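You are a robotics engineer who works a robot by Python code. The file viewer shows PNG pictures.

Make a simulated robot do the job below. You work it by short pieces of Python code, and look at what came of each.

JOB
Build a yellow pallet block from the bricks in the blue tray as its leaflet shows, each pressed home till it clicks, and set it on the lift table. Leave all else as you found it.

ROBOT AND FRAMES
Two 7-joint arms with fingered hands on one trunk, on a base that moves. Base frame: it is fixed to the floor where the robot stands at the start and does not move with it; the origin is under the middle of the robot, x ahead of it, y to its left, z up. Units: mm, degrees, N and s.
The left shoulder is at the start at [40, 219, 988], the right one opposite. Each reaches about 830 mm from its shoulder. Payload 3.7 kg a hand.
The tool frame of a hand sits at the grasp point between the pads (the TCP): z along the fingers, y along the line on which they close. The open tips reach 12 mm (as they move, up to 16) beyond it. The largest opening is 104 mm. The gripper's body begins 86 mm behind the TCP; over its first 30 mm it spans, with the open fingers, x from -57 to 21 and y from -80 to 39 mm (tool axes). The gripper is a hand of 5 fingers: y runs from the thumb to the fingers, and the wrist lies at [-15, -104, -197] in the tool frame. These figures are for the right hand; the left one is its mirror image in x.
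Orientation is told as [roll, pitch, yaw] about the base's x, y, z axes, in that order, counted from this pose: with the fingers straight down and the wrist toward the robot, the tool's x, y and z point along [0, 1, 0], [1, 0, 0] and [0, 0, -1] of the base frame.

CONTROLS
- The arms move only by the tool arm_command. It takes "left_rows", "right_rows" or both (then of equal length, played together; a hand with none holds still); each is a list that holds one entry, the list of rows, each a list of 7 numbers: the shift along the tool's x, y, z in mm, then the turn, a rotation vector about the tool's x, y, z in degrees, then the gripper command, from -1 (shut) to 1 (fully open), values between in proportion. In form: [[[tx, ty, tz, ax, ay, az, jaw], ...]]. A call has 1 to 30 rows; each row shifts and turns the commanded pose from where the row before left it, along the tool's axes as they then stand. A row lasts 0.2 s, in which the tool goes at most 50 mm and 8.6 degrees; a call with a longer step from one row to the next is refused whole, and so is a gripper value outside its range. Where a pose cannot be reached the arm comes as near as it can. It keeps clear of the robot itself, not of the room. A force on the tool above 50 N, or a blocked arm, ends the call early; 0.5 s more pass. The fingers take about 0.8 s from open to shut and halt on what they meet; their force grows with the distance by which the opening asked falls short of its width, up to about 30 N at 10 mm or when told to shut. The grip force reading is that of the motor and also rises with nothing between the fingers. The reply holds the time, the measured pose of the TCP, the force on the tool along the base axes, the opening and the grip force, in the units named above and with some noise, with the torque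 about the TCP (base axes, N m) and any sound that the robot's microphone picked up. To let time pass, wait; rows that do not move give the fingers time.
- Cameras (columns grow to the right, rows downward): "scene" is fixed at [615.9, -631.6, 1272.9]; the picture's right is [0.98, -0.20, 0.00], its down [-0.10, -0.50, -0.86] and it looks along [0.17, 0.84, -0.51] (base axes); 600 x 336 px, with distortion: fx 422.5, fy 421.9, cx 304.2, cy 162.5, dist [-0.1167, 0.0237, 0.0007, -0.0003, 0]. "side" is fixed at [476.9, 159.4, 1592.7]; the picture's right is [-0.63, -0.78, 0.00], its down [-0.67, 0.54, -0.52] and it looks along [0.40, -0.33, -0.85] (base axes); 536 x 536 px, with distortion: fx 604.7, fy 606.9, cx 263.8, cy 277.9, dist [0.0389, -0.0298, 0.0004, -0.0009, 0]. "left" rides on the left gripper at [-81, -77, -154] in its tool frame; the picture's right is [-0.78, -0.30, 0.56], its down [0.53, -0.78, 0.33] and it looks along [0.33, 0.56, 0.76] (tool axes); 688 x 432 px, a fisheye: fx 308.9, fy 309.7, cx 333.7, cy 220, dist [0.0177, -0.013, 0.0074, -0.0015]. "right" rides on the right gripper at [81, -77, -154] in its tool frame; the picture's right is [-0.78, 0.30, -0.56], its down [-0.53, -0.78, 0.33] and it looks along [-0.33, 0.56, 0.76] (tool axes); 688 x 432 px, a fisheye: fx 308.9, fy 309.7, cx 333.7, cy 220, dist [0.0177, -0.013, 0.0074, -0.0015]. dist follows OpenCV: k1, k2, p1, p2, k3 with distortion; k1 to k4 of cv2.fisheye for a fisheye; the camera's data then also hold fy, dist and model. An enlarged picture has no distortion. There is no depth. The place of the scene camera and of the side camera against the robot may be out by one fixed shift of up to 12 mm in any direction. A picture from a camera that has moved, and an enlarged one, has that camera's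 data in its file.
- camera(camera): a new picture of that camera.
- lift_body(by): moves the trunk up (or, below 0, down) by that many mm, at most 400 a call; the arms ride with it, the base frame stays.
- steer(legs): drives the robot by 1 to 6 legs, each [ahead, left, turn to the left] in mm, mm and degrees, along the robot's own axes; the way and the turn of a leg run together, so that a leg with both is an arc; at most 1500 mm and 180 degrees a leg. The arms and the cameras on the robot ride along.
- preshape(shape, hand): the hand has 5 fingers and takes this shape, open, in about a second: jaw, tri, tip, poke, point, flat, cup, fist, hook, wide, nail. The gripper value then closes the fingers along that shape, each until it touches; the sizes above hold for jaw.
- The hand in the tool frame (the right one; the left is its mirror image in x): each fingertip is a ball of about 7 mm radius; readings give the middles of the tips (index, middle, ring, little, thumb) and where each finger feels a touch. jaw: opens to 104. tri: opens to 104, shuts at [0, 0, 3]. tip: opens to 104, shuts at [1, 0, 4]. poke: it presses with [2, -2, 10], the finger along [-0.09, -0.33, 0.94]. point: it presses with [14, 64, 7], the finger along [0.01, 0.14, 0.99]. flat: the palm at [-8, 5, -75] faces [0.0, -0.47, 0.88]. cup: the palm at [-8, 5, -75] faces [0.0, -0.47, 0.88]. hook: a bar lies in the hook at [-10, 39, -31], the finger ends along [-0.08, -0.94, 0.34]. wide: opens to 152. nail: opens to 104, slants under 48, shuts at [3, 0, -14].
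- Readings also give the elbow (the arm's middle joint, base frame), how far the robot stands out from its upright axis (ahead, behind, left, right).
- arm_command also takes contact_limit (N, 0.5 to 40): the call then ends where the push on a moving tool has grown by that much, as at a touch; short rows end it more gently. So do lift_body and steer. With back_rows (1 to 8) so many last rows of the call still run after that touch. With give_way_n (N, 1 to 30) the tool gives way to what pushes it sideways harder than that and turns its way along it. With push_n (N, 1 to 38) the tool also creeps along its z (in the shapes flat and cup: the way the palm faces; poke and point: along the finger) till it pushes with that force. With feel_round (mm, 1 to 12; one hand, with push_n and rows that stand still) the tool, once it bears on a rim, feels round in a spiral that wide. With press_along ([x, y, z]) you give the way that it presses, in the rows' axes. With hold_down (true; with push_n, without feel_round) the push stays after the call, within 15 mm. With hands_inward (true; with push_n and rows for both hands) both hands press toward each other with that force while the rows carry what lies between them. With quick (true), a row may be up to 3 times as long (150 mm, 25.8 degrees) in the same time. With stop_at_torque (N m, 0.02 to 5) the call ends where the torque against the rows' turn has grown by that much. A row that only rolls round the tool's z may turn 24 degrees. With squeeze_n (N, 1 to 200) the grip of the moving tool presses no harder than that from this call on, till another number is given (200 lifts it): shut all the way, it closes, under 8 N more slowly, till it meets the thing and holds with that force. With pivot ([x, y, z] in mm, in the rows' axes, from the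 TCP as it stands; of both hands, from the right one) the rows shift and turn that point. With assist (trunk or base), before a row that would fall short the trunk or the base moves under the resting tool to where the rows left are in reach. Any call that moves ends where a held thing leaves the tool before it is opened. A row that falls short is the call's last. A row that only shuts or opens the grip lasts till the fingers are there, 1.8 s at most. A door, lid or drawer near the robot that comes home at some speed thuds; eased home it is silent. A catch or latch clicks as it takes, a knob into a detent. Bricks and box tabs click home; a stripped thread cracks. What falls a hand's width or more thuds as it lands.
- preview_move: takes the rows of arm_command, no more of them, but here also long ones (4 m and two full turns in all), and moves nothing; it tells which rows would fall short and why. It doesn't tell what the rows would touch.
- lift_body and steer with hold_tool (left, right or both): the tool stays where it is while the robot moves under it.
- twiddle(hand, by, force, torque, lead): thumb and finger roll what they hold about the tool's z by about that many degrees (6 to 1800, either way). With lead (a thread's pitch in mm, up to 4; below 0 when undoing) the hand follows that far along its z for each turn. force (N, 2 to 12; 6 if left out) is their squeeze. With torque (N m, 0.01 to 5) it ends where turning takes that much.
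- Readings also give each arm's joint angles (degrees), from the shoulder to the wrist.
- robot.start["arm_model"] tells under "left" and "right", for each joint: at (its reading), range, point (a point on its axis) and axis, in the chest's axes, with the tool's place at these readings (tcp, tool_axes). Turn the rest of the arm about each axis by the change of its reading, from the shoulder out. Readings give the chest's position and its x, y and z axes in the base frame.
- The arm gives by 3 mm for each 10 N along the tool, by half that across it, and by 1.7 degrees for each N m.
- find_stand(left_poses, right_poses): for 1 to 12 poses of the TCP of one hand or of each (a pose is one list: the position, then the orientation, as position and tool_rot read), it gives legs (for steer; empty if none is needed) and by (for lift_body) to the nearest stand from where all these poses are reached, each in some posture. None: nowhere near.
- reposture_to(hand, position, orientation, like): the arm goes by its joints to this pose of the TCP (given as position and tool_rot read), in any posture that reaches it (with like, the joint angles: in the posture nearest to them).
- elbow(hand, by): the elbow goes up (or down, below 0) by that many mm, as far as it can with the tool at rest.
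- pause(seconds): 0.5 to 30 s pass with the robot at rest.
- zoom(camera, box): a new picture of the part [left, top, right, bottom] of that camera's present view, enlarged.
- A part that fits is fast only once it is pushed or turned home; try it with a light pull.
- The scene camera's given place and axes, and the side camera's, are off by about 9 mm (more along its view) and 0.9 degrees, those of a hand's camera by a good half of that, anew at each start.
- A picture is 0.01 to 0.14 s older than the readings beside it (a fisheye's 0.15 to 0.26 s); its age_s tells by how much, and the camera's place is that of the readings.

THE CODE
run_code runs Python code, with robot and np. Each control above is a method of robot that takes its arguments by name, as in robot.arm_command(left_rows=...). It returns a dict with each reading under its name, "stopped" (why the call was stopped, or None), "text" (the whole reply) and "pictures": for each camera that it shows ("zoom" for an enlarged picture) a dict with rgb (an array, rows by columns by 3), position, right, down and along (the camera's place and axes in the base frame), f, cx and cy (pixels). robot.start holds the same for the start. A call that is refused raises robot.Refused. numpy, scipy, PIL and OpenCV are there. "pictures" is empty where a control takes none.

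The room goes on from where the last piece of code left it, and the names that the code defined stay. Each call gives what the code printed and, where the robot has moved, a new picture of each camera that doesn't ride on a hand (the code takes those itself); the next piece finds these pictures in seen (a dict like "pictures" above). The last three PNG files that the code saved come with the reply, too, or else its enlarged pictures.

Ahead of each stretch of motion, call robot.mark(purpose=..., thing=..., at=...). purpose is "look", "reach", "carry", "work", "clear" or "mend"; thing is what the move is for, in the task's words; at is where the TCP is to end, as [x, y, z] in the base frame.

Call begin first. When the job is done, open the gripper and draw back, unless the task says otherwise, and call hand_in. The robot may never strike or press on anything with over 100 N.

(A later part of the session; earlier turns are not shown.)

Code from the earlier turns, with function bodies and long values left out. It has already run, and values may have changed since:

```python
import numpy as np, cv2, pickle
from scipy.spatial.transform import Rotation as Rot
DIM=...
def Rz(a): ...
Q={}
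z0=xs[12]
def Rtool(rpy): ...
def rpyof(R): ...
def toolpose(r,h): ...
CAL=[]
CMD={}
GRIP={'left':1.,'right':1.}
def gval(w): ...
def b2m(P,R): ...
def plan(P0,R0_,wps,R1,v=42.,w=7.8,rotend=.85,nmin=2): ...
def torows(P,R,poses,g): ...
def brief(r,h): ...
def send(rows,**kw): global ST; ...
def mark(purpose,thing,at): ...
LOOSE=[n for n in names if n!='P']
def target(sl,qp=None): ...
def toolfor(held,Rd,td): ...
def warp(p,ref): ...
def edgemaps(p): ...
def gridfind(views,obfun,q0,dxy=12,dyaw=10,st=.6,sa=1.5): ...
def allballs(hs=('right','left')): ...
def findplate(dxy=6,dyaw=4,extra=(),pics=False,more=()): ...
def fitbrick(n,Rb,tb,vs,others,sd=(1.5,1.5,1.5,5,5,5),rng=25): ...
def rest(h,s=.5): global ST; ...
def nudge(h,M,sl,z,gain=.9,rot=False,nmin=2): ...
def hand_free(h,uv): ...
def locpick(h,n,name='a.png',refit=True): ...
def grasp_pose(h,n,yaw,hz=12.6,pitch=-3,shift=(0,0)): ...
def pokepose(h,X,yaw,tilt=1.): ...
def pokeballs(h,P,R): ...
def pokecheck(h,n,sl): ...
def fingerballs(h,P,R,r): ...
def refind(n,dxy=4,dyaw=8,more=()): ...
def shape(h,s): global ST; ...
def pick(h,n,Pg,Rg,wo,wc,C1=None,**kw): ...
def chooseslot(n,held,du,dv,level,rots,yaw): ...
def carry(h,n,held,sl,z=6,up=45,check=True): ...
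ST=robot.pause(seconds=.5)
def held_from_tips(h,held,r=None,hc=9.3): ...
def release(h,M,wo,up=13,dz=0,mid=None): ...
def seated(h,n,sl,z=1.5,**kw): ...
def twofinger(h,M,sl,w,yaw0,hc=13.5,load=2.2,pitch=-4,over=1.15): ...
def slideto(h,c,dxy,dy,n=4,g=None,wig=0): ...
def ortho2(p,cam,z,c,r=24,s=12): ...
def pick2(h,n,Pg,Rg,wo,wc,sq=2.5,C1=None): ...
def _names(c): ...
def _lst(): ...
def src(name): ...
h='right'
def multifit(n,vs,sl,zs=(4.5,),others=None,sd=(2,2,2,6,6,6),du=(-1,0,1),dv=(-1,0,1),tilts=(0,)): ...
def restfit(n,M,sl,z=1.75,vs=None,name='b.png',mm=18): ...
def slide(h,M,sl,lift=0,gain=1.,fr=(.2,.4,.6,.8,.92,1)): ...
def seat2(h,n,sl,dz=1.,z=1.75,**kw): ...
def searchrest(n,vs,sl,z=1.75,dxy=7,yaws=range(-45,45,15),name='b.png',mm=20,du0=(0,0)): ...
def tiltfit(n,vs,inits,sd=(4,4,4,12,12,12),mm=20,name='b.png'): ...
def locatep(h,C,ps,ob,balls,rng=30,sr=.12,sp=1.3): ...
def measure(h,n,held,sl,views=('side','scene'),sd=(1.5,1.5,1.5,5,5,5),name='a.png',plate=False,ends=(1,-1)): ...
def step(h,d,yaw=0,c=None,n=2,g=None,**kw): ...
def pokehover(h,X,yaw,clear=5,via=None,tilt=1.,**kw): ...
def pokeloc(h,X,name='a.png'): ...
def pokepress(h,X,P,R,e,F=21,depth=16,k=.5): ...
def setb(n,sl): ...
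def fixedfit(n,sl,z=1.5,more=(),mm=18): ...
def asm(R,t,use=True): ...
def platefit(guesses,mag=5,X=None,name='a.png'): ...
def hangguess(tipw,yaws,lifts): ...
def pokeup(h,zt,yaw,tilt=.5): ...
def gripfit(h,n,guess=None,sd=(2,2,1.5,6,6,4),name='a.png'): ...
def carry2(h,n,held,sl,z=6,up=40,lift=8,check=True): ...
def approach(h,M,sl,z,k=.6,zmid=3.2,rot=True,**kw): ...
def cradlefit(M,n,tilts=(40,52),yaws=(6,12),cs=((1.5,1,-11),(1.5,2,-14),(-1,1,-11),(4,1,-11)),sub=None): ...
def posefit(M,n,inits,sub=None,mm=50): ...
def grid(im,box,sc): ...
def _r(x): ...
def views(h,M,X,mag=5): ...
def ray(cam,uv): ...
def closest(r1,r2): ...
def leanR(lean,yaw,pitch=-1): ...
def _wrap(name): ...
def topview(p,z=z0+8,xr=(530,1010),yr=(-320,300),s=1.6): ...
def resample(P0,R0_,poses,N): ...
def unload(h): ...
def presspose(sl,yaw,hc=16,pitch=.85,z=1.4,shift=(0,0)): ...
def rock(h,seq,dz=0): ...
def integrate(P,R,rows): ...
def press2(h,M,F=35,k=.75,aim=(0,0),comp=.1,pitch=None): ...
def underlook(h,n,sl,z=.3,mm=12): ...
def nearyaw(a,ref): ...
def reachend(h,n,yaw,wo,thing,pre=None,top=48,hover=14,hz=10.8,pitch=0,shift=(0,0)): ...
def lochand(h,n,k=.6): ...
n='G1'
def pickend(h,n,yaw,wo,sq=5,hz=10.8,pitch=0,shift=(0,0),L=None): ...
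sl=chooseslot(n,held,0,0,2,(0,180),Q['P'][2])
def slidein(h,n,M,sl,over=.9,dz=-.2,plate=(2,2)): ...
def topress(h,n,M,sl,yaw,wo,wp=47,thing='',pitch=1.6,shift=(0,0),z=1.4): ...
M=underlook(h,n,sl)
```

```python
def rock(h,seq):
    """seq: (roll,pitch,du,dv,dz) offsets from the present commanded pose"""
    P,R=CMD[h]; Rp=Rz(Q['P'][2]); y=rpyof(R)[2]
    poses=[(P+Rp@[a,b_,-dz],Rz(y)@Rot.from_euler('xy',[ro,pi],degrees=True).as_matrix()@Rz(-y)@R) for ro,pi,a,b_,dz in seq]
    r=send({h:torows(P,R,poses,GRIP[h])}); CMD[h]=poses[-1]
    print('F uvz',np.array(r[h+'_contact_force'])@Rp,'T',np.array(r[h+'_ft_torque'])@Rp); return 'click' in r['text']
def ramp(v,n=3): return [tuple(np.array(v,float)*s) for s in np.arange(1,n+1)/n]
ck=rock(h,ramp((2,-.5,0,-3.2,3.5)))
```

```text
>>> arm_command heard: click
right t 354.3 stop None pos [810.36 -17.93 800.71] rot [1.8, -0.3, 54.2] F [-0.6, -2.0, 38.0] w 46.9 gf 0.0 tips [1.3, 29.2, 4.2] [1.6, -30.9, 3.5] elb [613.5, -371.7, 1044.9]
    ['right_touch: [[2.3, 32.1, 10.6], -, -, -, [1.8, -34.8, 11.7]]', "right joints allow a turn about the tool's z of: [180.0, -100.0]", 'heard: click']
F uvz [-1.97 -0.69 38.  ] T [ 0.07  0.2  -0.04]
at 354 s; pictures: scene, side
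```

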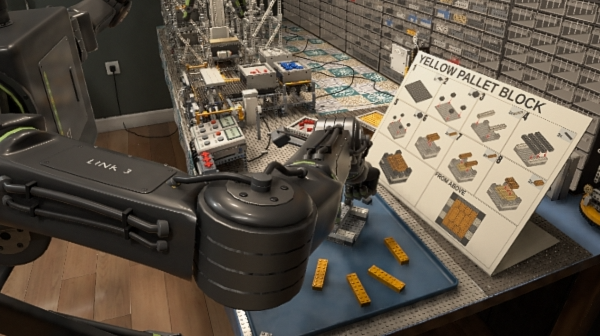

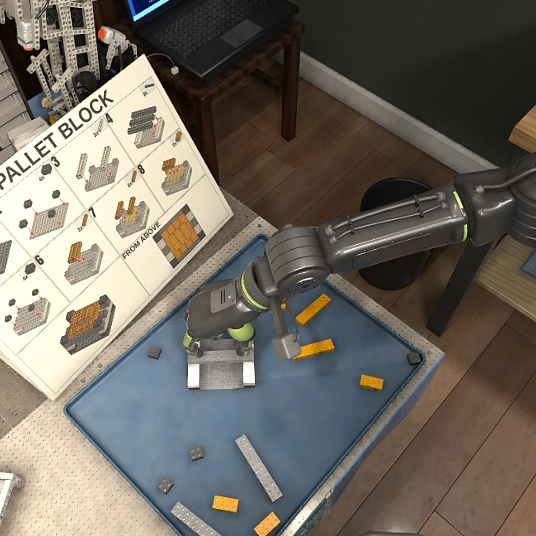

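```python
setb('G1',sl)
n='G2'; yw=nearyaw(Q[n][2],0)
Pg,Rg=reachend(h,n,yw,104,'grey 2x12 brick (second)',pre=unload(h),hover=15)
rest(h,.5); findplate(4,4); refind(n,3,3); C1=lochand(h,n)
```

```text
right t 357.2 stop None pos [652.23  34.43 782.89] rot [0.0, -0.1, -5.6] F [-0.2, 0.6, 0.7] w 91.3 gf 0.1 tips [0.5, 59.7, 1.9] [0.1, -60.6, 1.2] elb [637.0, -251.2, 1001.4]
    ["right joints allow a turn about the tool's z of: [60.0, -90.0]"]
plate [806.64 -16.21  53.84] moved [ 0.75  0.7  -0.04] inl 0.87 4629
G2 [653.57  34.86 174.29] moved [2.02 0.11 0.07] 0.78 138
tool [653.66  35.14 784.34] [ 0.15  0.15 -5.55] err [2.11 0.39 2.21] inl 0.86 ['G3', 'Y4c'] [-9 18] reading-vision [-1.33 -0.62 -1.35]
tips in brick [array([-59.76,  -0.96,  25.96]), array([60.54, -0.22, 26.96])]
at 364 s; pictures: scene, side, a.png
```

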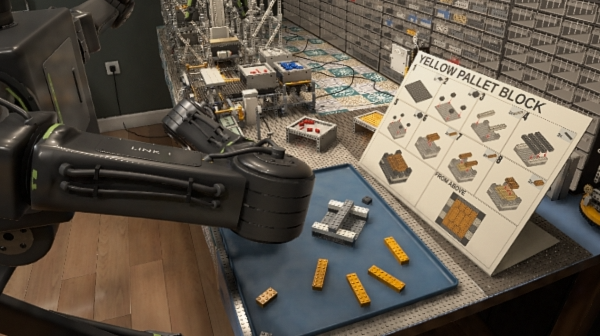

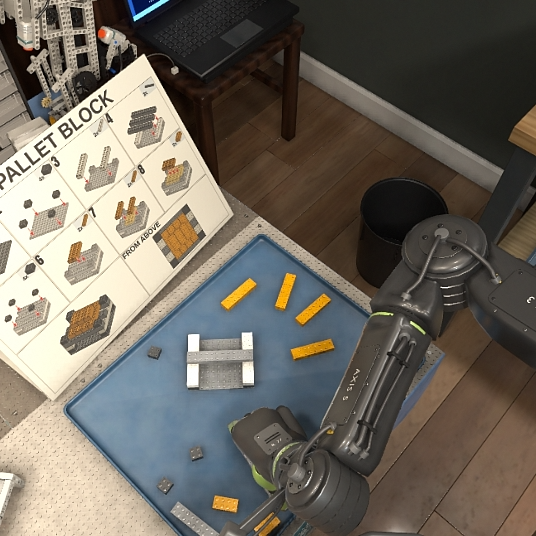

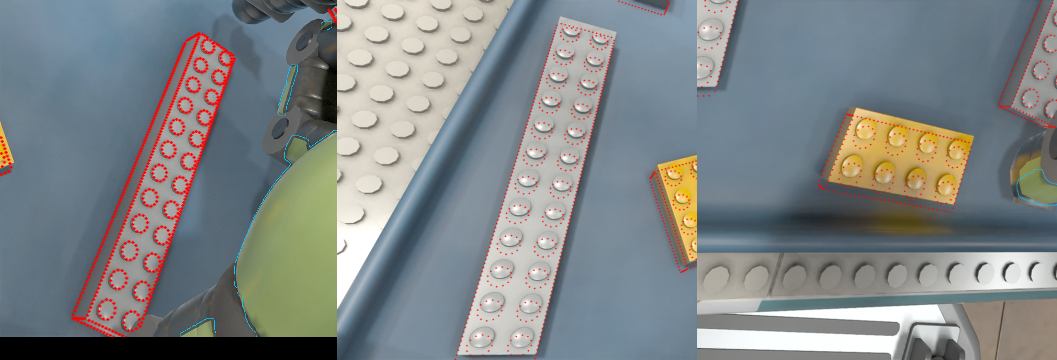

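```python
held=pickend(h,n,nearyaw(Q[n][2],0),104,hz=11.0)
Pr,Rr=b2m(*toolpose(ST,h)); print(Pr[2]-z0, ST['right_fingertips'])
```

```text
right t 368.6 stop None pos [653.84  35.52 767.59] rot [0.0, 0.0, -5.5] F [0.3, 0.3, 0.3] w 87.5 gf 0.1 tips [-0.3, 53.7, 2.5] [-0.5, -54.2, 1.7] elb [634.7, -248.4, 994.5]
    ['left_mean force: [-0.11, -0.15, 0.06]', 'right_mean force: [-0.11, 0.13, -0.01]', 'right_touch: [[0.2, 48.2, 1.6], -, -, -, [0.0, -48.0, 2.0]]', "right joints allow a turn about the tool's z of: [60.0, -90.0]"]
right t 369.1 stop None pos [653.84  35.62 767.79] rot [0.0, 0.0, -5.6] F [-0.4, 0.9, 1.4] w 88.9 gf 1.3 tips [0.0, 53.1, 3.9] [0.0, -54.0, 3.4] elb [634.7, -248.4, 994.5]
    ['left_mean force: [0.1, 0.28, 0.29]', 'right_mean force: [-0.09, -0.03, 0.33]', 'right_touch: [[0.2, 47.9, 2.0], -, -, -, [0.0, -47.9, 1.9]]']
11.458191311996643 [[0.0, 53.1, 3.9], [-9.0, -3.4, -47.6], [-25.2, -6.4, -55.1], [-36.4, -8.6, -60.9], [0.0, -54.0, 3.4]]
at 369 s; pictures: scene, side
```

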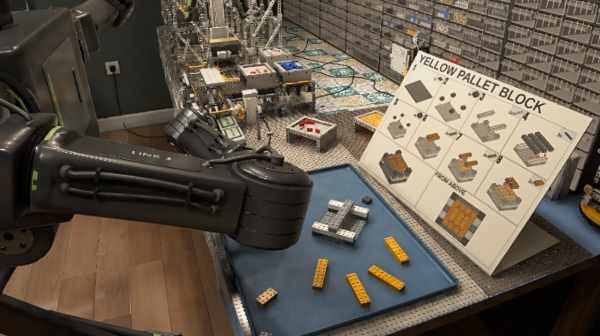

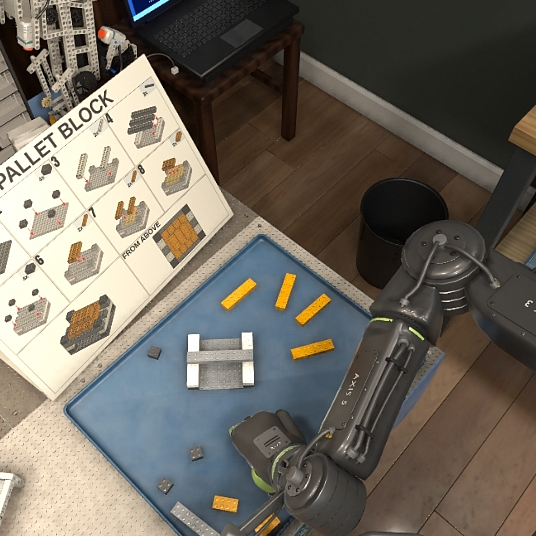

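```python
held=(held[0],held[1]-[0,0,.3]); GRIP[h]=gval(83)
sl=chooseslot(n,held,0,-32,2,(0,180),Q['P'][2])
mark('carry','grey 2x12 brick (second)',toolfor(held,*target(sl))[0])
r=carry2(h,n,held,sl,z=6.,up=30,lift=12)
M=measure(h,n,held,sl,sd=(2,2,2,6,6,4),plate=(2,2))
```

```text
right t 372.0 stop None pos [832.88 -34.61 797.13] rot [0.1, -0.2, 53.9] F [-1.0, 0.3, -0.2] w 90.5 gf 4.4 tips [-0.7, 52.3, 3.3] [0.0, -54.0, 3.4] elb [618.5, -372.5, 1064.9]
    ['right_touch: [[-0.3, 48.1, 1.7], -, -, -, [-0.5, -48.9, 2.6]]', "right joints allow a turn about the tool's z of: [170.0, -90.0]"]
plate [806.63 -16.22  53.83] moved [-0.   -0.01 -0.01] inl 0.83 3105
tool [831.13 -33.69 796.77] [ 0.03 -0.19 54.01] err [-1.59  1.04 -0.31] read-vis [ 1.24 -1.03  0.66] inl 0.72 2735 [0.06 0.07 0.05]
brick off (u,v,z) [-0.33  1.4   5.85] rot [-0.49 -0.4   0.1 ] (plate axes) inl 0.78 [('right', 237, 542), ('right', 321, 542), ('side', 528, 551), ('scene', 317, 356)] sd [0.02 0.01 0.03 0.07 0.09 0.02] slip [ 0.21 -0.52  0.17 -0.13 -0.58  0.07]
   tips in brick [array([-53.06,   0.18,   8.69]), array([53.24, -0.36,  8.98])] F [0.14, -0.22, -0.12]
at 372 s; pictures: scene, side, a.png
```

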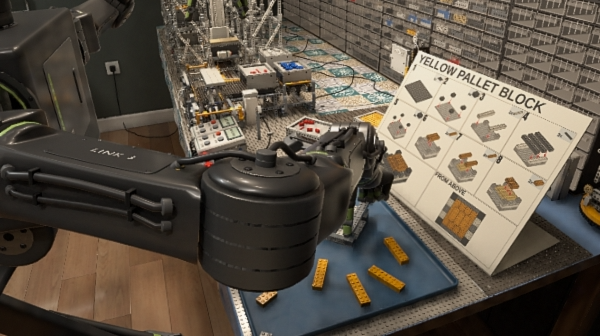

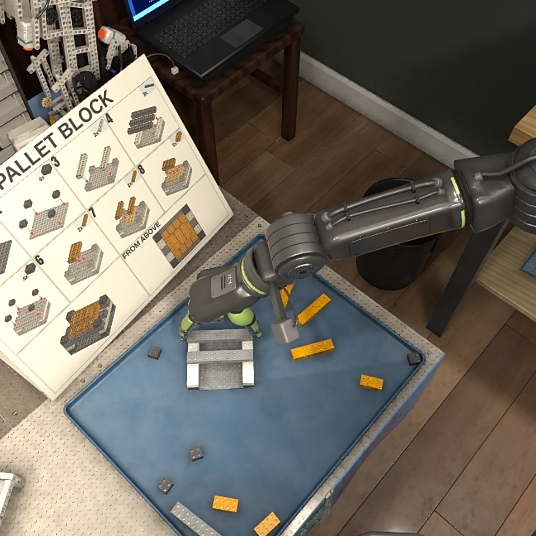

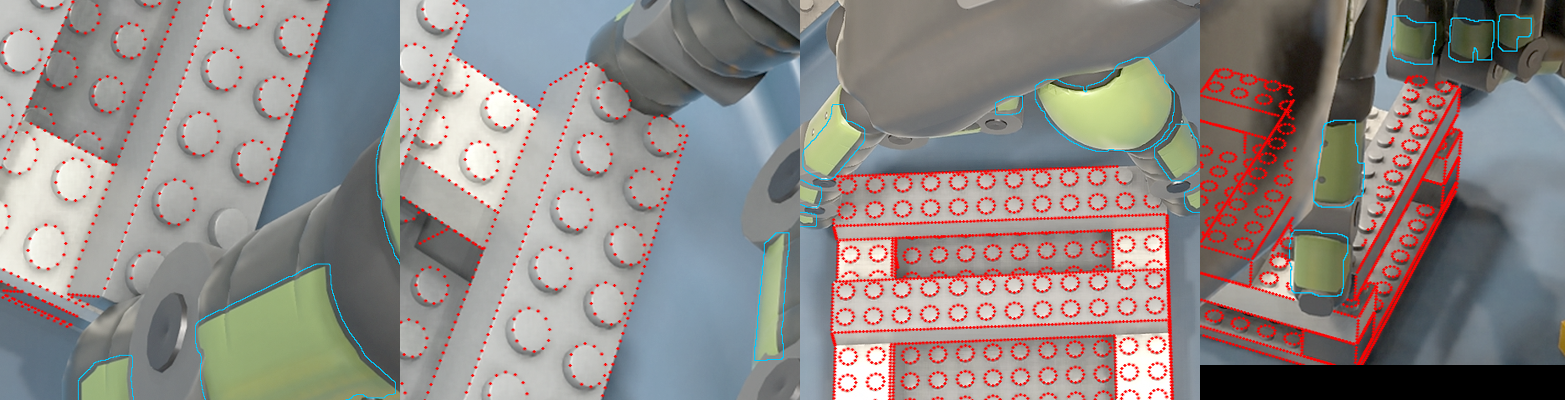

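```python
r=approach(h,M,sl,0.,k=.65)
M=measure(h,n,M['held'],sl,sd=(1.5,1.5,1.5,3,3,3),plate=(1.5,1.5))
```

```text
right t 373.7 stop None pos [832.88 -34.92 791.83] rot [0.5, 0.3, 53.9] F [-0.9, -0.4, 2.1] w 90.6 gf 5.2 tips [-0.7, 52.3, 3.3] [-0.2, -54.7, 2.8] elb [621.4, -372.1, 1064.0]
    ['right_touch: [[-1.2, 46.7, 1.3], -, -, -, [0.1, -49.5, 2.4]]', "right joints allow a turn about the tool's z of: [170.0, -90.0]"]
plate [806.76 -16.44  53.91] moved [ 0.12 -0.22  0.08] inl 0.83 3103
tool [833.38 -34.45 791.73] [ 0.42  0.33 53.99] err [ 0.78 -0.2   0.82] read-vis [-0.39 -0.47  0.1 ] inl 0.71 2592 [0.06 0.07 0.05]
brick off (u,v,z) [-0.03 -0.03  1.5 ] rot [0.83 0.13 0.01] (plate axes) inl 0.81 [('right', 234, 547), ('right', 322, 547), ('side', 530, 555), ('scene', 301, 336)] sd [0.02 0.01 0.03 0.07 0.08 0.03] slip [-0.56 -0.03  0.68  0.54  0.75  0.01]
   tips in brick [array([-53.42,   0.58,   8.02]), array([53.58,  0.21,  8.9 ])] F [-1.46, -0.02, 2.64]
at 374 s; pictures: scene, side, a.png
```

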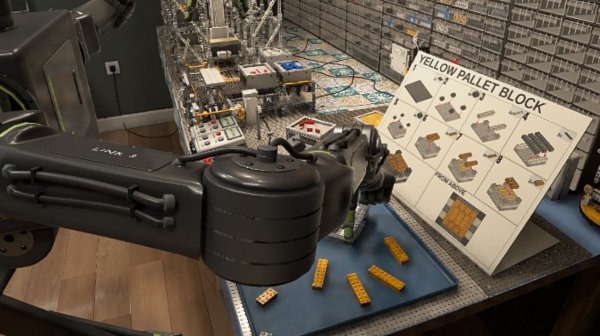

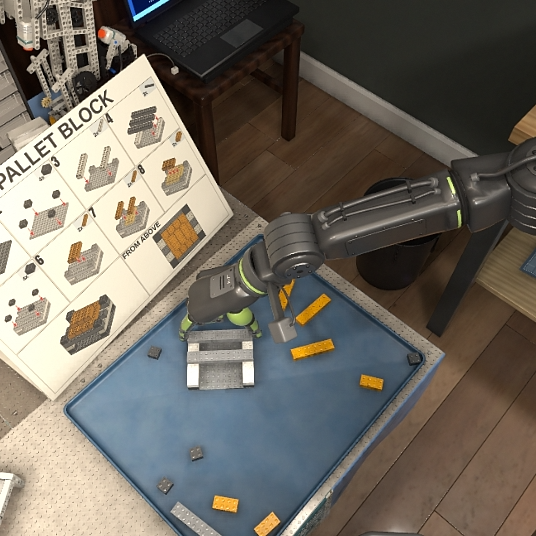

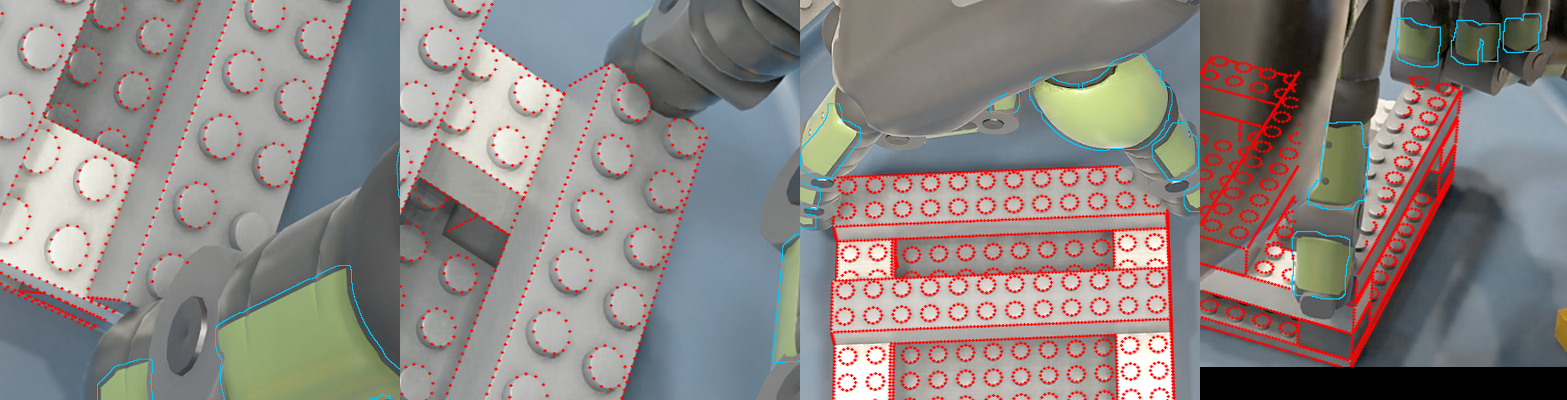

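```python
def presspose(sl,yaw,hc=16,pitch=.85,z=1.4,shift=(0,0),roll=2.2):
    Rt=Rz(yaw)@Rtool([roll,pitch,0]); return target(sl)[1]+Rz(Q['P'][2])@np.r_[shift,z+9.6+hc]-Rt@[.2,-.3,3.5],Rt
M=topress(h,n,M,sl,Q['P'][2],104,thing='grey 2x12 brick (second)',pitch=1.3)
```

```text
right t 376.7 stop None pos [835.17 -35.71 809.53] rot [2.2, 1.2, 53.9] F [-0.2, 0.8, 0.0] w 52.3 gf 0.2 tips [-0.1, 30.6, 4.0] [0.0, -33.9, 2.7] elb [619.5, -370.4, 1071.5]
    ["right joints allow a turn about the tool's z of: [160.0, -80.0]"]
plate [806.76 -16.44  53.9 ] moved [ 0.01  0.   -0.01] inl 0.82 3477
tool [834.31 -35.3  809.05] [ 2.03  1.21 54.01] err [ 1.67 -0.24 -0.16] read-vis [ 0.86 -0.21  0.48] inl 0.71 2935 [0.07 0.08 0.05]
brick off (u,v,z) [-0.02 -0.02  1.46] rot [0.89 0.02 0.04] (plate axes) inl 0.82 [('right', 277, 535), ('right', 288, 535), ('side', 498, 527), ('scene', 388, 426)] sd [0.02 0.01 0.03 0.07 0.09 0.02] slip [-1.68  0.18  0.22  0.54  0.92 -0.08]
   tips in brick [array([-30.8 ,   0.89,  23.75]), array([30.95,  0.98, 26.84])] F [0.2, 0.22, 0.03]
at 377 s; pictures: scene, side, a.png
```

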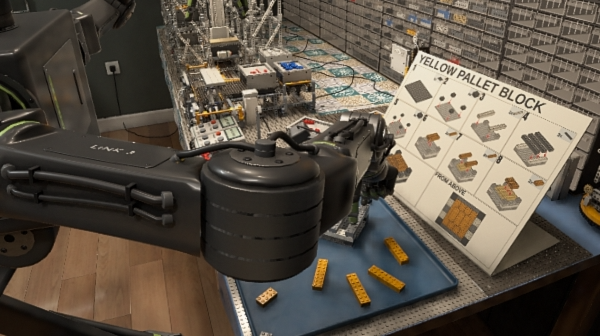

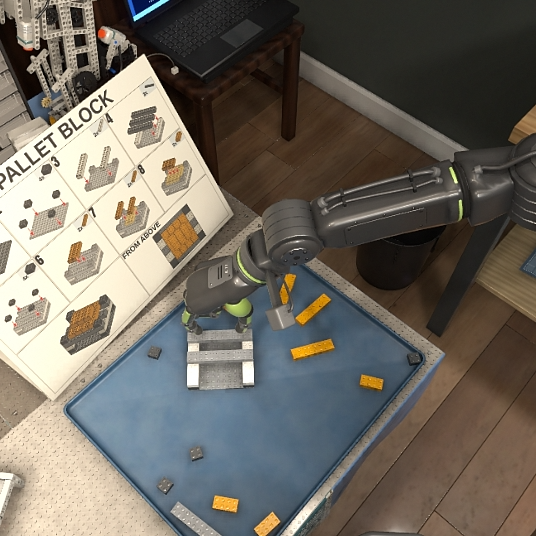

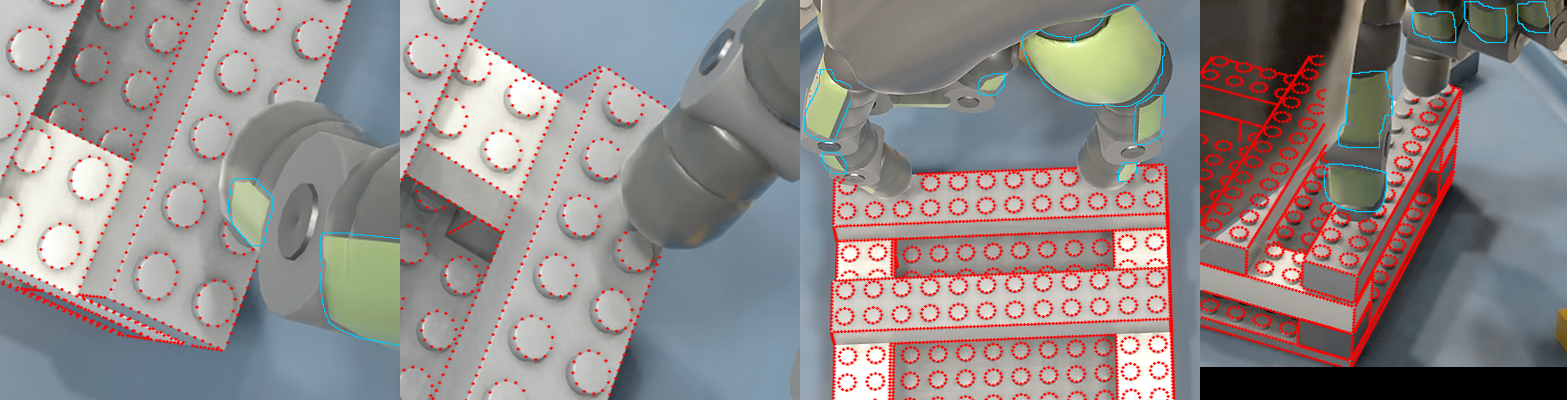

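```python
ck=press2(h,M,F=43,aim=(0,-.8))
if not ck: M=underlook(h,n,sl)
```

```text
right t 379.9 stop None pos [833.18 -34.91 801.03] rot [1.5, 0.8, 53.5] F [1.2, -4.2, 44.4] w 46.9 gf 0.0 tips [-0.1, 29.9, 4.5] [-0.3, -32.0, 3.0] elb [618.3, -370.6, 1064.8]
    ['right_touch: [[3.0, 33.6, 12.2], -, -, -, [2.1, -34.5, 10.4]]', "right joints allow a turn about the tool's z of: [160.0, -80.0]"]
F uvz [-2.69 -3.44 44.4 ] T [ 0.05  0.94 -0.13]
plate [806.73 -16.39  53.92] moved [-0.03  0.04  0.03] inl 0.85 3130
tool [832.32 -35.09 801.38] [ 1.44  0.84 53.61] err [-0.85 -0.18  0.35] read-vis [ 0.85  0.18 -0.35] inl 0.72 2950 [0.06 0.07 0.04]
brick off (u,v,z) [ 0.   -0.06  0.15] rot [-0.74 -0.19  0.07] (plate axes) inl 0.84 [('right', 235, 456), ('right', 252, 456), ('side', 424, 458), ('scene', 362, 380)] sd [0.02 0.01 0.03 0.08 0.1  0.02] slip [ 0.84  0.18 -0.5  -0.25 -0.71 -0.  ]
   tips in brick [array([-29.85,   0.05,  17.47]), array([32.02, -0.09, 20.07])] F None
at 380 s; pictures: scene, side, a.png, b.png
```

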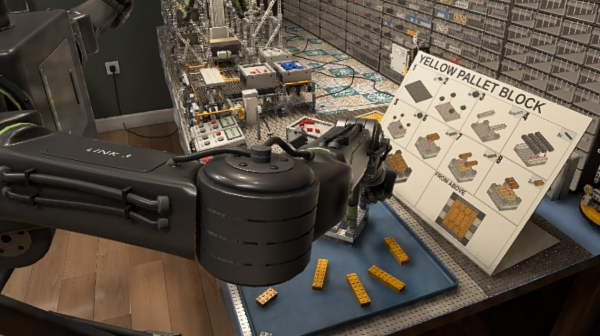

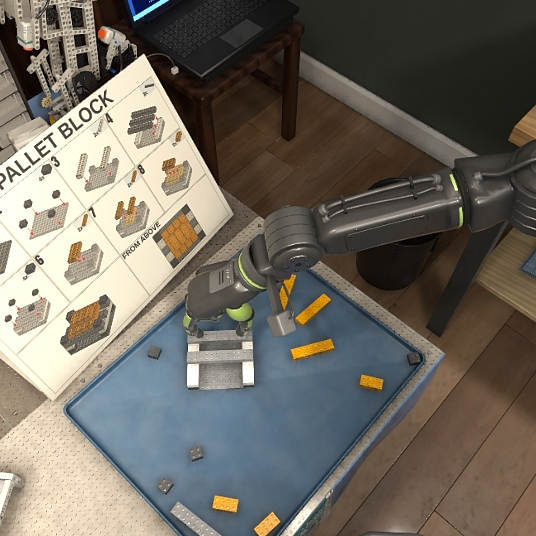

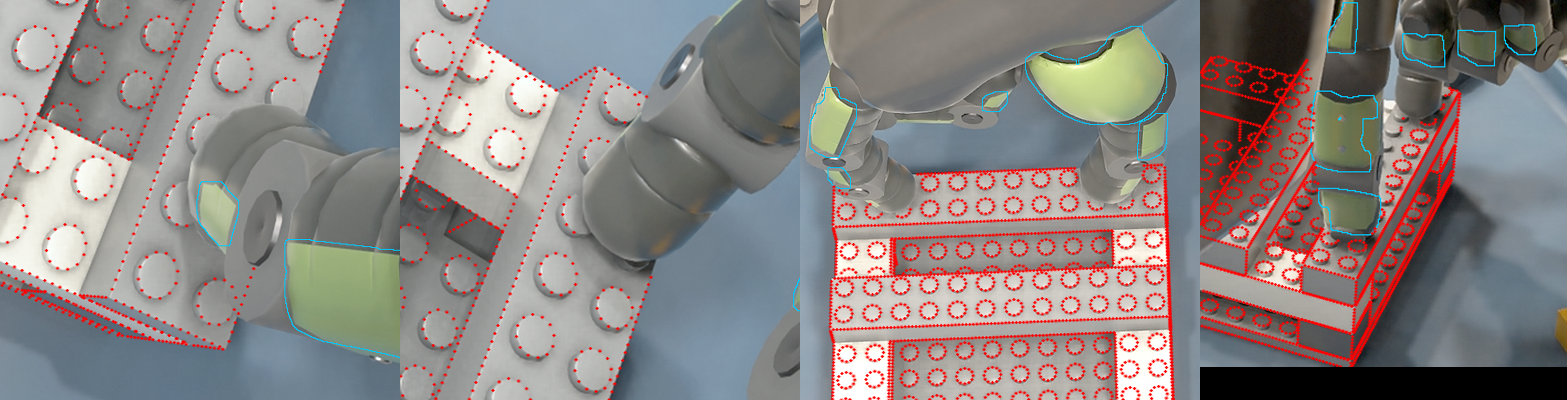

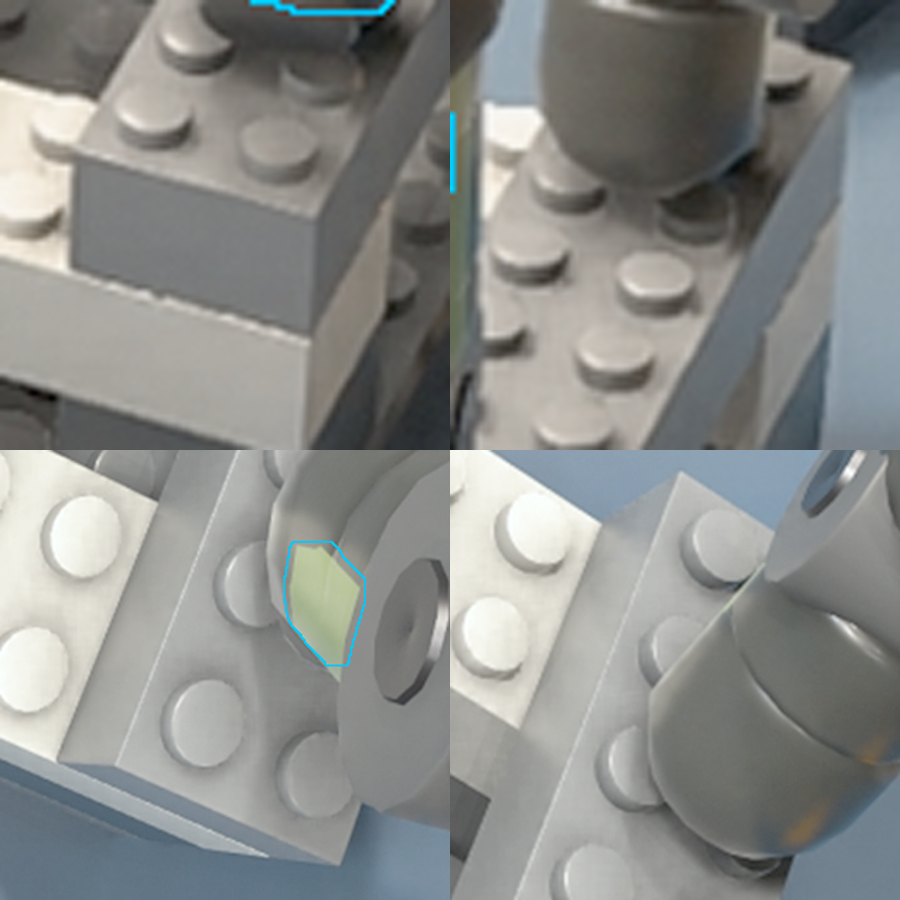

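```python
ck=rock(h,ramp((.5,3.6,0,-1.8,-2.5),4))
```

```text
>>> arm_command heard: click
right t 381.2 stop None pos [835.27 -33.01 800.53] rot [2.3, 1.8, 53.8] F [-1.3, -3.6, 36.8] w 44.2 gf 0.1 tips [0.9, 27.9, 3.0] [1.1, -30.2, 3.7] elb [622.9, -360.0, 1065.4]
    ['right_touch: [[4.0, 30.6, 11.6], -, -, -, [-4.1, -32.7, 10.9]]', "right joints allow a turn about the tool's z of: [150.0, -70.0]", 'heard: click']
F uvz [-3.68 -1.07 36.8 ] T [ 0.15 -0.99 -0.02]
at 381 s; pictures: scene, side
```

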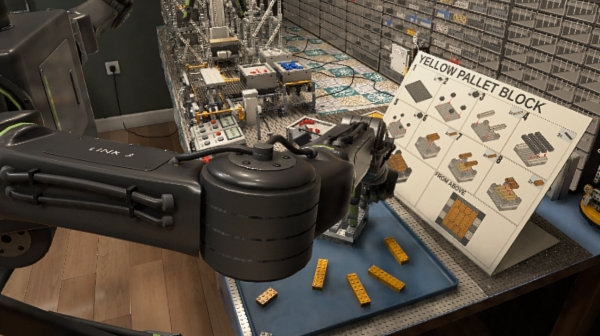

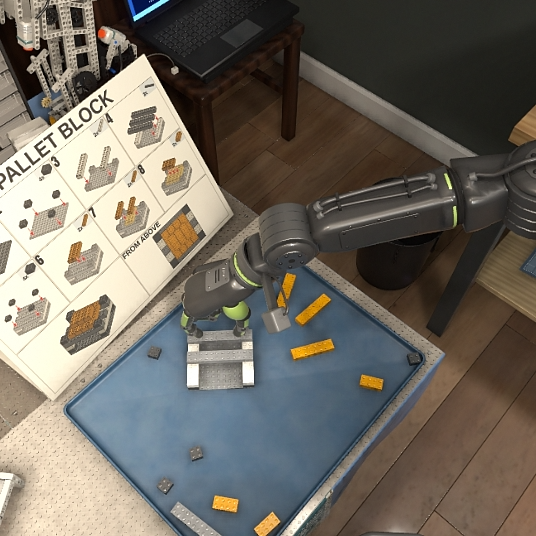

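```python
setb('G2',sl)
n='G3'; refind(n,3,3); refind('D8',3,5); refind('Y4b',3,5); refind('D7',3,5); yw=nearyaw(Q[n][2],0)
Pg,Rg=reachend(h,n,yw,101,'grey 2x12 brick (third)',pre=unload(h),hover=17)
rest(h,.5); findplate(4,4); C1=lochand(h,n)
```

```text
G3 [634.78 138.54  16.18] moved [0.26 0.38 0.01] 0.68 452
D8 [ 711.34  146.46 -164.43] moved [0.24 0.4  0.27] 0.77 129
Y4b [ 641.59   97.45 -137.78] moved [ 0.21  0.38 -0.05] 0.87 230
D7 [ 720.36   89.92 -109.45] moved [0.38 0.45 0.34] 0.83 129
right t 384.1 stop None pos [635.94 136.71 783.02] rot [0.0, -0.3, 16.1] F [0.3, 0.3, 0.4] w 97.8 gf 0.0 tips [0.0, 57.5, 2.2] [0.1, -59.0, 2.5] elb [641.3, -176.4, 1034.1]
    ["right joints allow a turn about the tool's z of: [70.0, -70.0]"]
plate [807.76 -19.81  57.94] moved [ 1.03 -3.41  4.02] inl 0.77 3881
tool [634.09 137.57 782.09] [-0.09 -0.15 16.24] err [-0.69 -0.97 -2.04] inl 0.64 [] [ 5 -9] reading-vision [ 1.95 -0.76  1.04]
tips in brick [array([56.57, -0.68, 23.71]), array([-59.93,  -0.7 ,  23.1 ])]
at 385 s; pictures: scene, side, a.png
```

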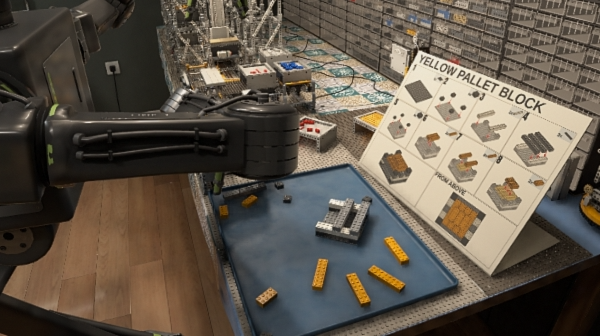

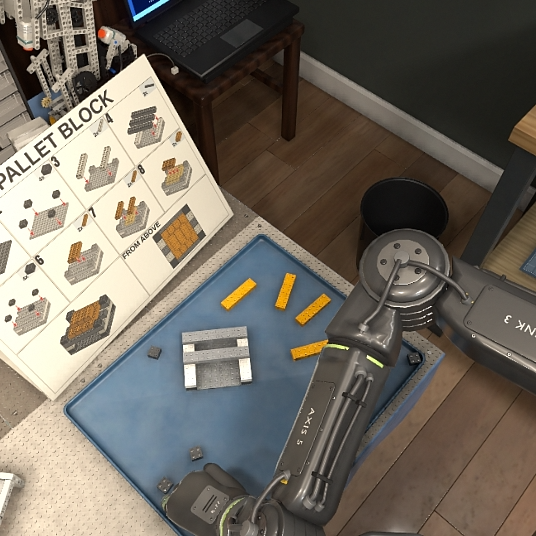

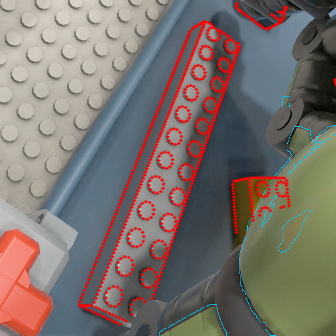

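```python
def pickend(h,n,yaw,wo,sq=5,hz=10.8,pitch=0,shift=(0,0),L=None,**kw):
    Pg,Rg=grasp_pose(h,n,yaw,hz=hz,pitch=pitch,shift=shift); L=max(DIM[n])*8 if L is None else L
    r=pick2(h,n,Pg,Rg,wo,L-12,sq=sq); rest(h); brief(ST,h)
    ti,tt=[np.array(ST[h+'_fingertips'][i]) for i in (0,4)]; Pr,Rr=b2m(*toolpose(ST,h)); LOOSE.remove(n)
    return Rr.T@Rz(Q[n][2]),(ti+tt)/2+[0,0,8.8]
held=pickend(h,n,nearyaw(Q[n][2],0),101,hz=10.6,shift=(.8,0))
```

```text
right t 388.2 stop None pos [637.15 138.81 768.02] rot [-0.1, -0.1, 16.3] F [-0.3, 0.4, 0.2] w 90.3 gf 5.4 tips [-0.2, 53.1, 3.9] [-0.5, -54.1, 3.4] elb [625.1, -189.5, 979.3]
    ['left_mean force: [-0.01, 0.18, 0.17]', 'right_mean force: [-0.11, 0.1, 0.21]', 'right_touch: [[0.6, 47.2, 1.3], -, -, -, [0.5, -47.6, 0.2]]', "right joints allow a turn about the tool's z of: [70.0, -190.0]"]
right t 388.7 stop None pos [637.15 138.61 768.02] rot [-0.1, -0.1, 16.2] F [-0.3, -0.9, 0.4] w 90.3 gf 5.1 tips [-0.2, 53.1, 3.9] [-0.5, -54.1, 3.4] elb [625.1, -189.5, 979.3]
    ['left_mean force: [-0.28, -0.27, -0.6]', 'right_mean force: [0.51, -0.62, 0.47]', 'right_touch: [[0.8, 47.8, 0.8], -, -, -, [-0.6, -48.3, 1.1]]']
at 389 s; pictures: scene, side
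```

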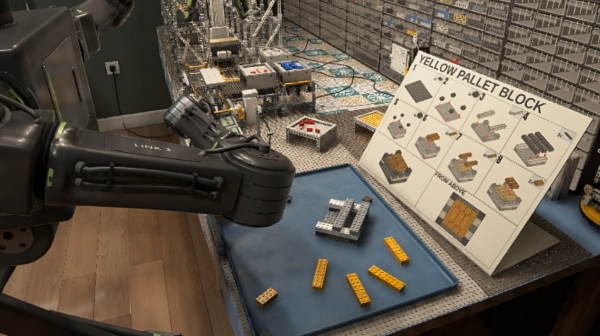

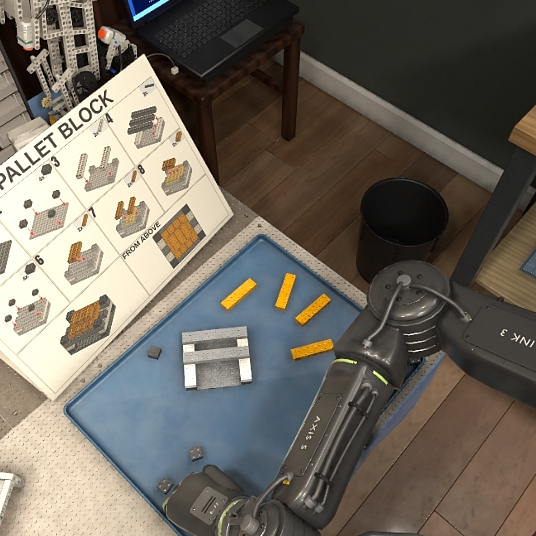

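```python
findplate(1.5,1.5)
sl=chooseslot(n,held,0,32,2,(0,180),Q['P'][2])
mark('carry','grey 2x12 brick (third)',toolfor(held,*target(sl))[0])
r=carry2(h,n,held,sl,z=6.,up=30,lift=15)
M=measure(h,n,held,sl,sd=(2,2,2,6,6,4),plate=(2,2))
```

```text
plate [807.02 -20.98  57.93] moved [-0.74 -1.18 -0.02] inl 0.6 3343
right t 391.1 stop None pos [781.85  -4.26 795.28] rot [0.2, -0.4, 57.7] F [-1.0, -0.7, 0.4] w 93.3 gf 5.2 tips [0.1, 53.5, 3.9] [-1.0, -52.6, 3.4] elb [615.1, -372.3, 1044.6]
    ['right_touch: [[0.5, 47.8, 2.4], -, -, -, [0.2, -48.8, 1.4]]', "right joints allow a turn about the tool's z of: [170.0, -160.0]"]
plate [806.06 -22.41  57.97] moved [-0.96 -1.43  0.04] inl 0.6 2410
tool [780.32  -6.47 795.59] [-0.01 -0.21 57.74] err [ 0.49 -3.09 -1.59] read-vis [ 1.13  1.91 -0.31] inl 0.74 1238 [0.13 0.15 0.1 ]
brick off (u,v,z) [-0.87  0.1   6.22] rot [ 1.24  1.69 -1.37] (plate axes) inl 0.65 [('right', 299, 555), ('right', 202, 555), ('side', 338, 560)] sd [0.07 0.02 0.1  0.08 0.12 0.05] slip [-1.83  1.    1.81 -0.9   1.9  -1.1 ]
   tips in brick [array([54.04, -0.46,  8.55]), array([-51.97,  -3.75,   5.59])] F [-0.35, 0.19, 0.24]
at 392 s; pictures: scene, side, a.png
```

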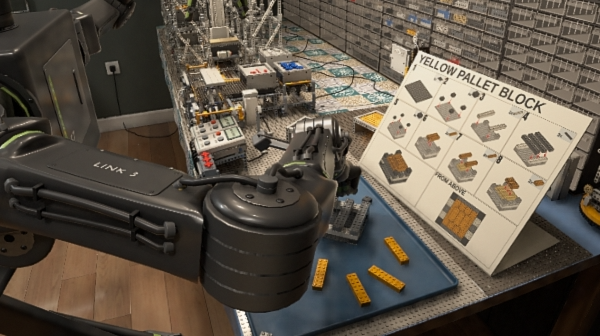

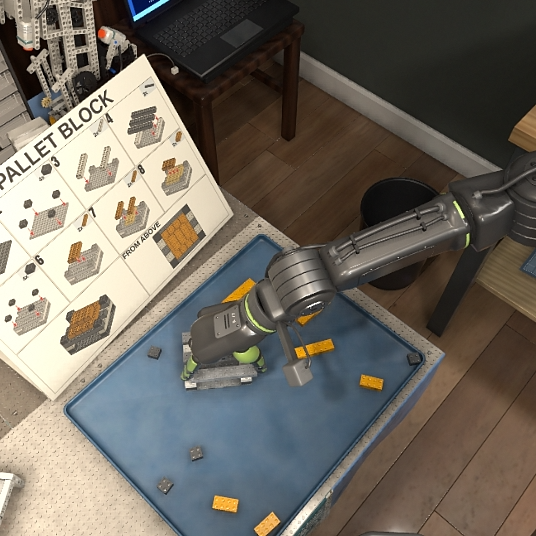

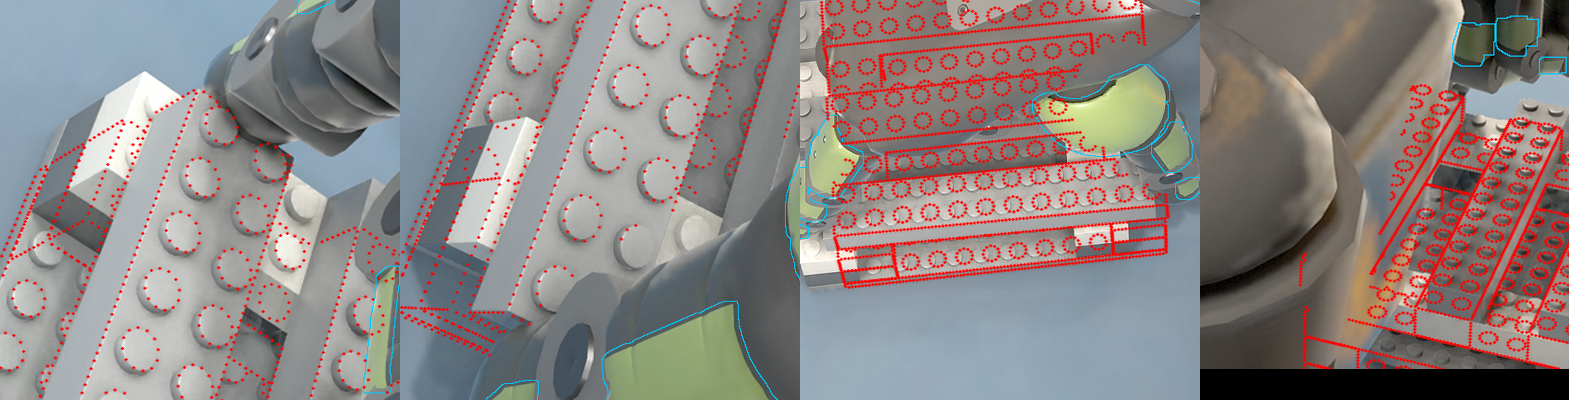

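```python
Q['P']=Q['P']+np.r_[(Rz(58)@[9,0,0])[:2],0]; findplate(7,2); findplate(1.5,1,pics=True)
M=measure(h,n,held,sl,sd=(2,2,2,6,6,4))
```

```text
plate [811.96 -13.    57.94] moved [ 1.13  1.78 -0.03] inl 0.83 3290
plate [811.96 -13.01  57.94] moved [-0.   -0.01  0.  ] inl 0.83 3310
tool [782.    -3.77 795.58] [-0.01 -0.18 57.7 ] err [ 2.16 -0.39 -1.6 ] read-vis [-0.54 -0.79 -0.3 ] inl 0.81 1749 [0.1  0.13 0.09]
brick off (u,v,z) [-8.58 -0.13  5.85] rot [ 0.85  1.46 -1.24] (plate axes) inl 0.6 [('right', 321, 554), ('right', 222, 554), ('side', 518, 559)] sd [0.05 0.01 0.07 0.08 0.1  0.04] slip [-1.54  1.06  1.45 -0.88  1.43 -0.95]
   tips in brick [array([53.84, -0.4 ,  8.65]), array([-52.2 ,  -3.39,   6.16])] F [-0.35, 0.19, 0.24]
at 392 s; pictures: b.png, a.png
```

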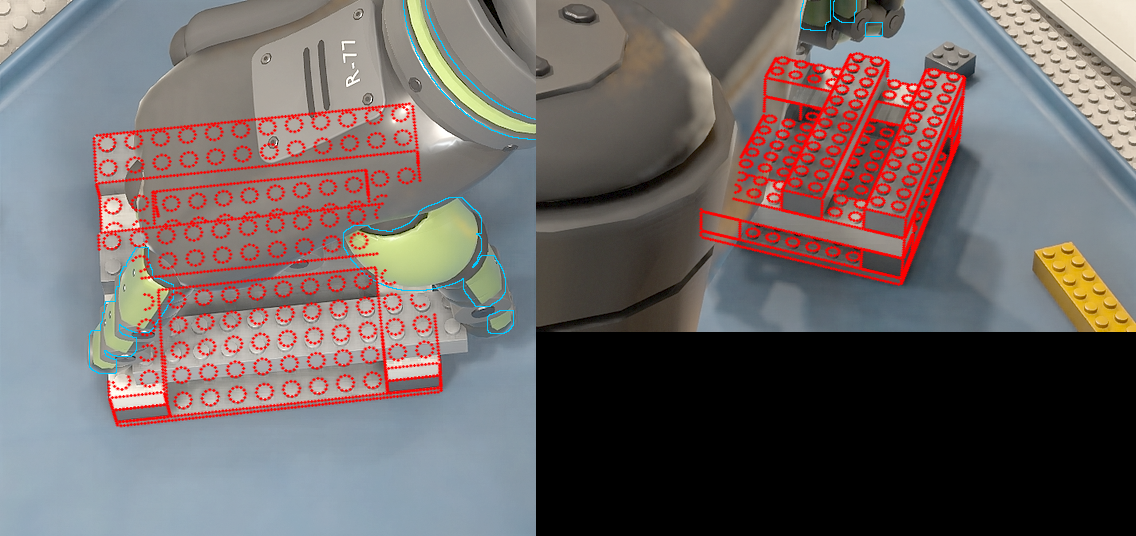

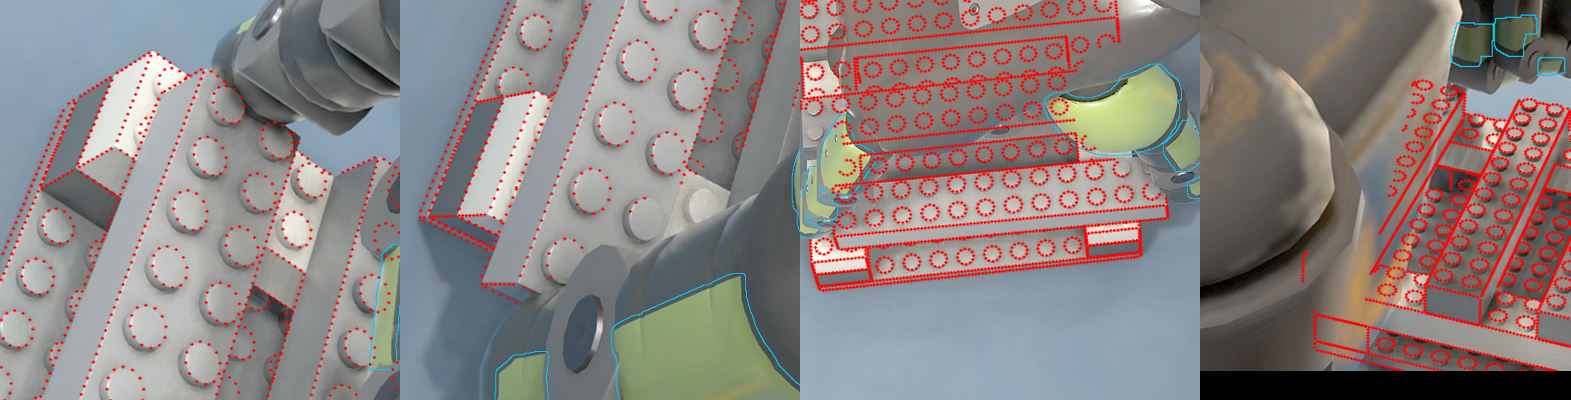

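```python
M=measure(h,n,M['held'],sl,sd=(2,2,2,4,4,3))
r=approach(h,M,sl,0.,k=.65,zmid=3.6)
M=measure(h,n,M['held'],sl,sd=(1.5,1.5,1.5,3,3,3),plate=(1.5,1.5))
```

```text
tool [781.99  -3.79 795.63] [ 0.   -0.16 57.71] err [ 2.15 -0.4  -1.55] read-vis [-0.53 -0.77 -0.34] inl 0.81 1699 [0.1  0.13 0.09]
brick off (u,v,z) [-8.59 -0.09  5.88] rot [ 1.03  1.48 -1.26] (plate axes) inl 0.62 [('right', 310, 554), ('right', 212, 554), ('side', 512, 559)] sd [0.05 0.01 0.07 0.08 0.1  0.04] slip [-0.01  0.03 -0.01  0.09  0.13 -0.04]
   tips in brick [array([53.83, -0.39,  8.66]), array([-52.21,  -3.45,   6.19])] F [-0.35, 0.19, 0.24]
right t 392.8 stop None pos [786.05   4.54 791.98] rot [-1.4, -1.6, 59.1] F [1.3, 0.6, 2.6] w 91.6 gf 4.5 tips [0.1, 53.5, 3.9] [-1.4, -52.2, 2.6] elb [614.8, -363.5, 1043.8]
    ['right_touch: [[-0.6, 47.9, 2.7], -, -, -, [-0.4, -48.2, 0.3]]', "right joints allow a turn about the tool's z of: [170.0, -160.0]"]
plate [811.93 -13.02  57.95] moved [-0.02 -0.01  0.01] inl 0.83 3179
tool [785.89   4.   791.5 ] [-1.46 -1.49 59.23] err [-0.27  0.57  1.72] read-vis [-0.04  0.64  0.38] inl 0.77 1819 [0.1  0.11 0.09]
brick off (u,v,z) [ 0.85 -0.86  1.71] rot [-0.1   0.19  1.06] (plate axes) inl 0.77 [('right', 322, 536), ('right', 234, 536), ('side', 502, 548), ('scene', 209, 306)] sd [0.03 0.01 0.04 0.07 0.09 0.03] slip [ 1.4  -0.25 -0.01  0.1   0.3   0.86]
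   tips in brick [array([53.31,  0.16,  8.74]), array([-52.38,  -1.71,   6.96])] F [0.66, 0.15, 2.83]
at 393 s; pictures: scene, side, a.png
```

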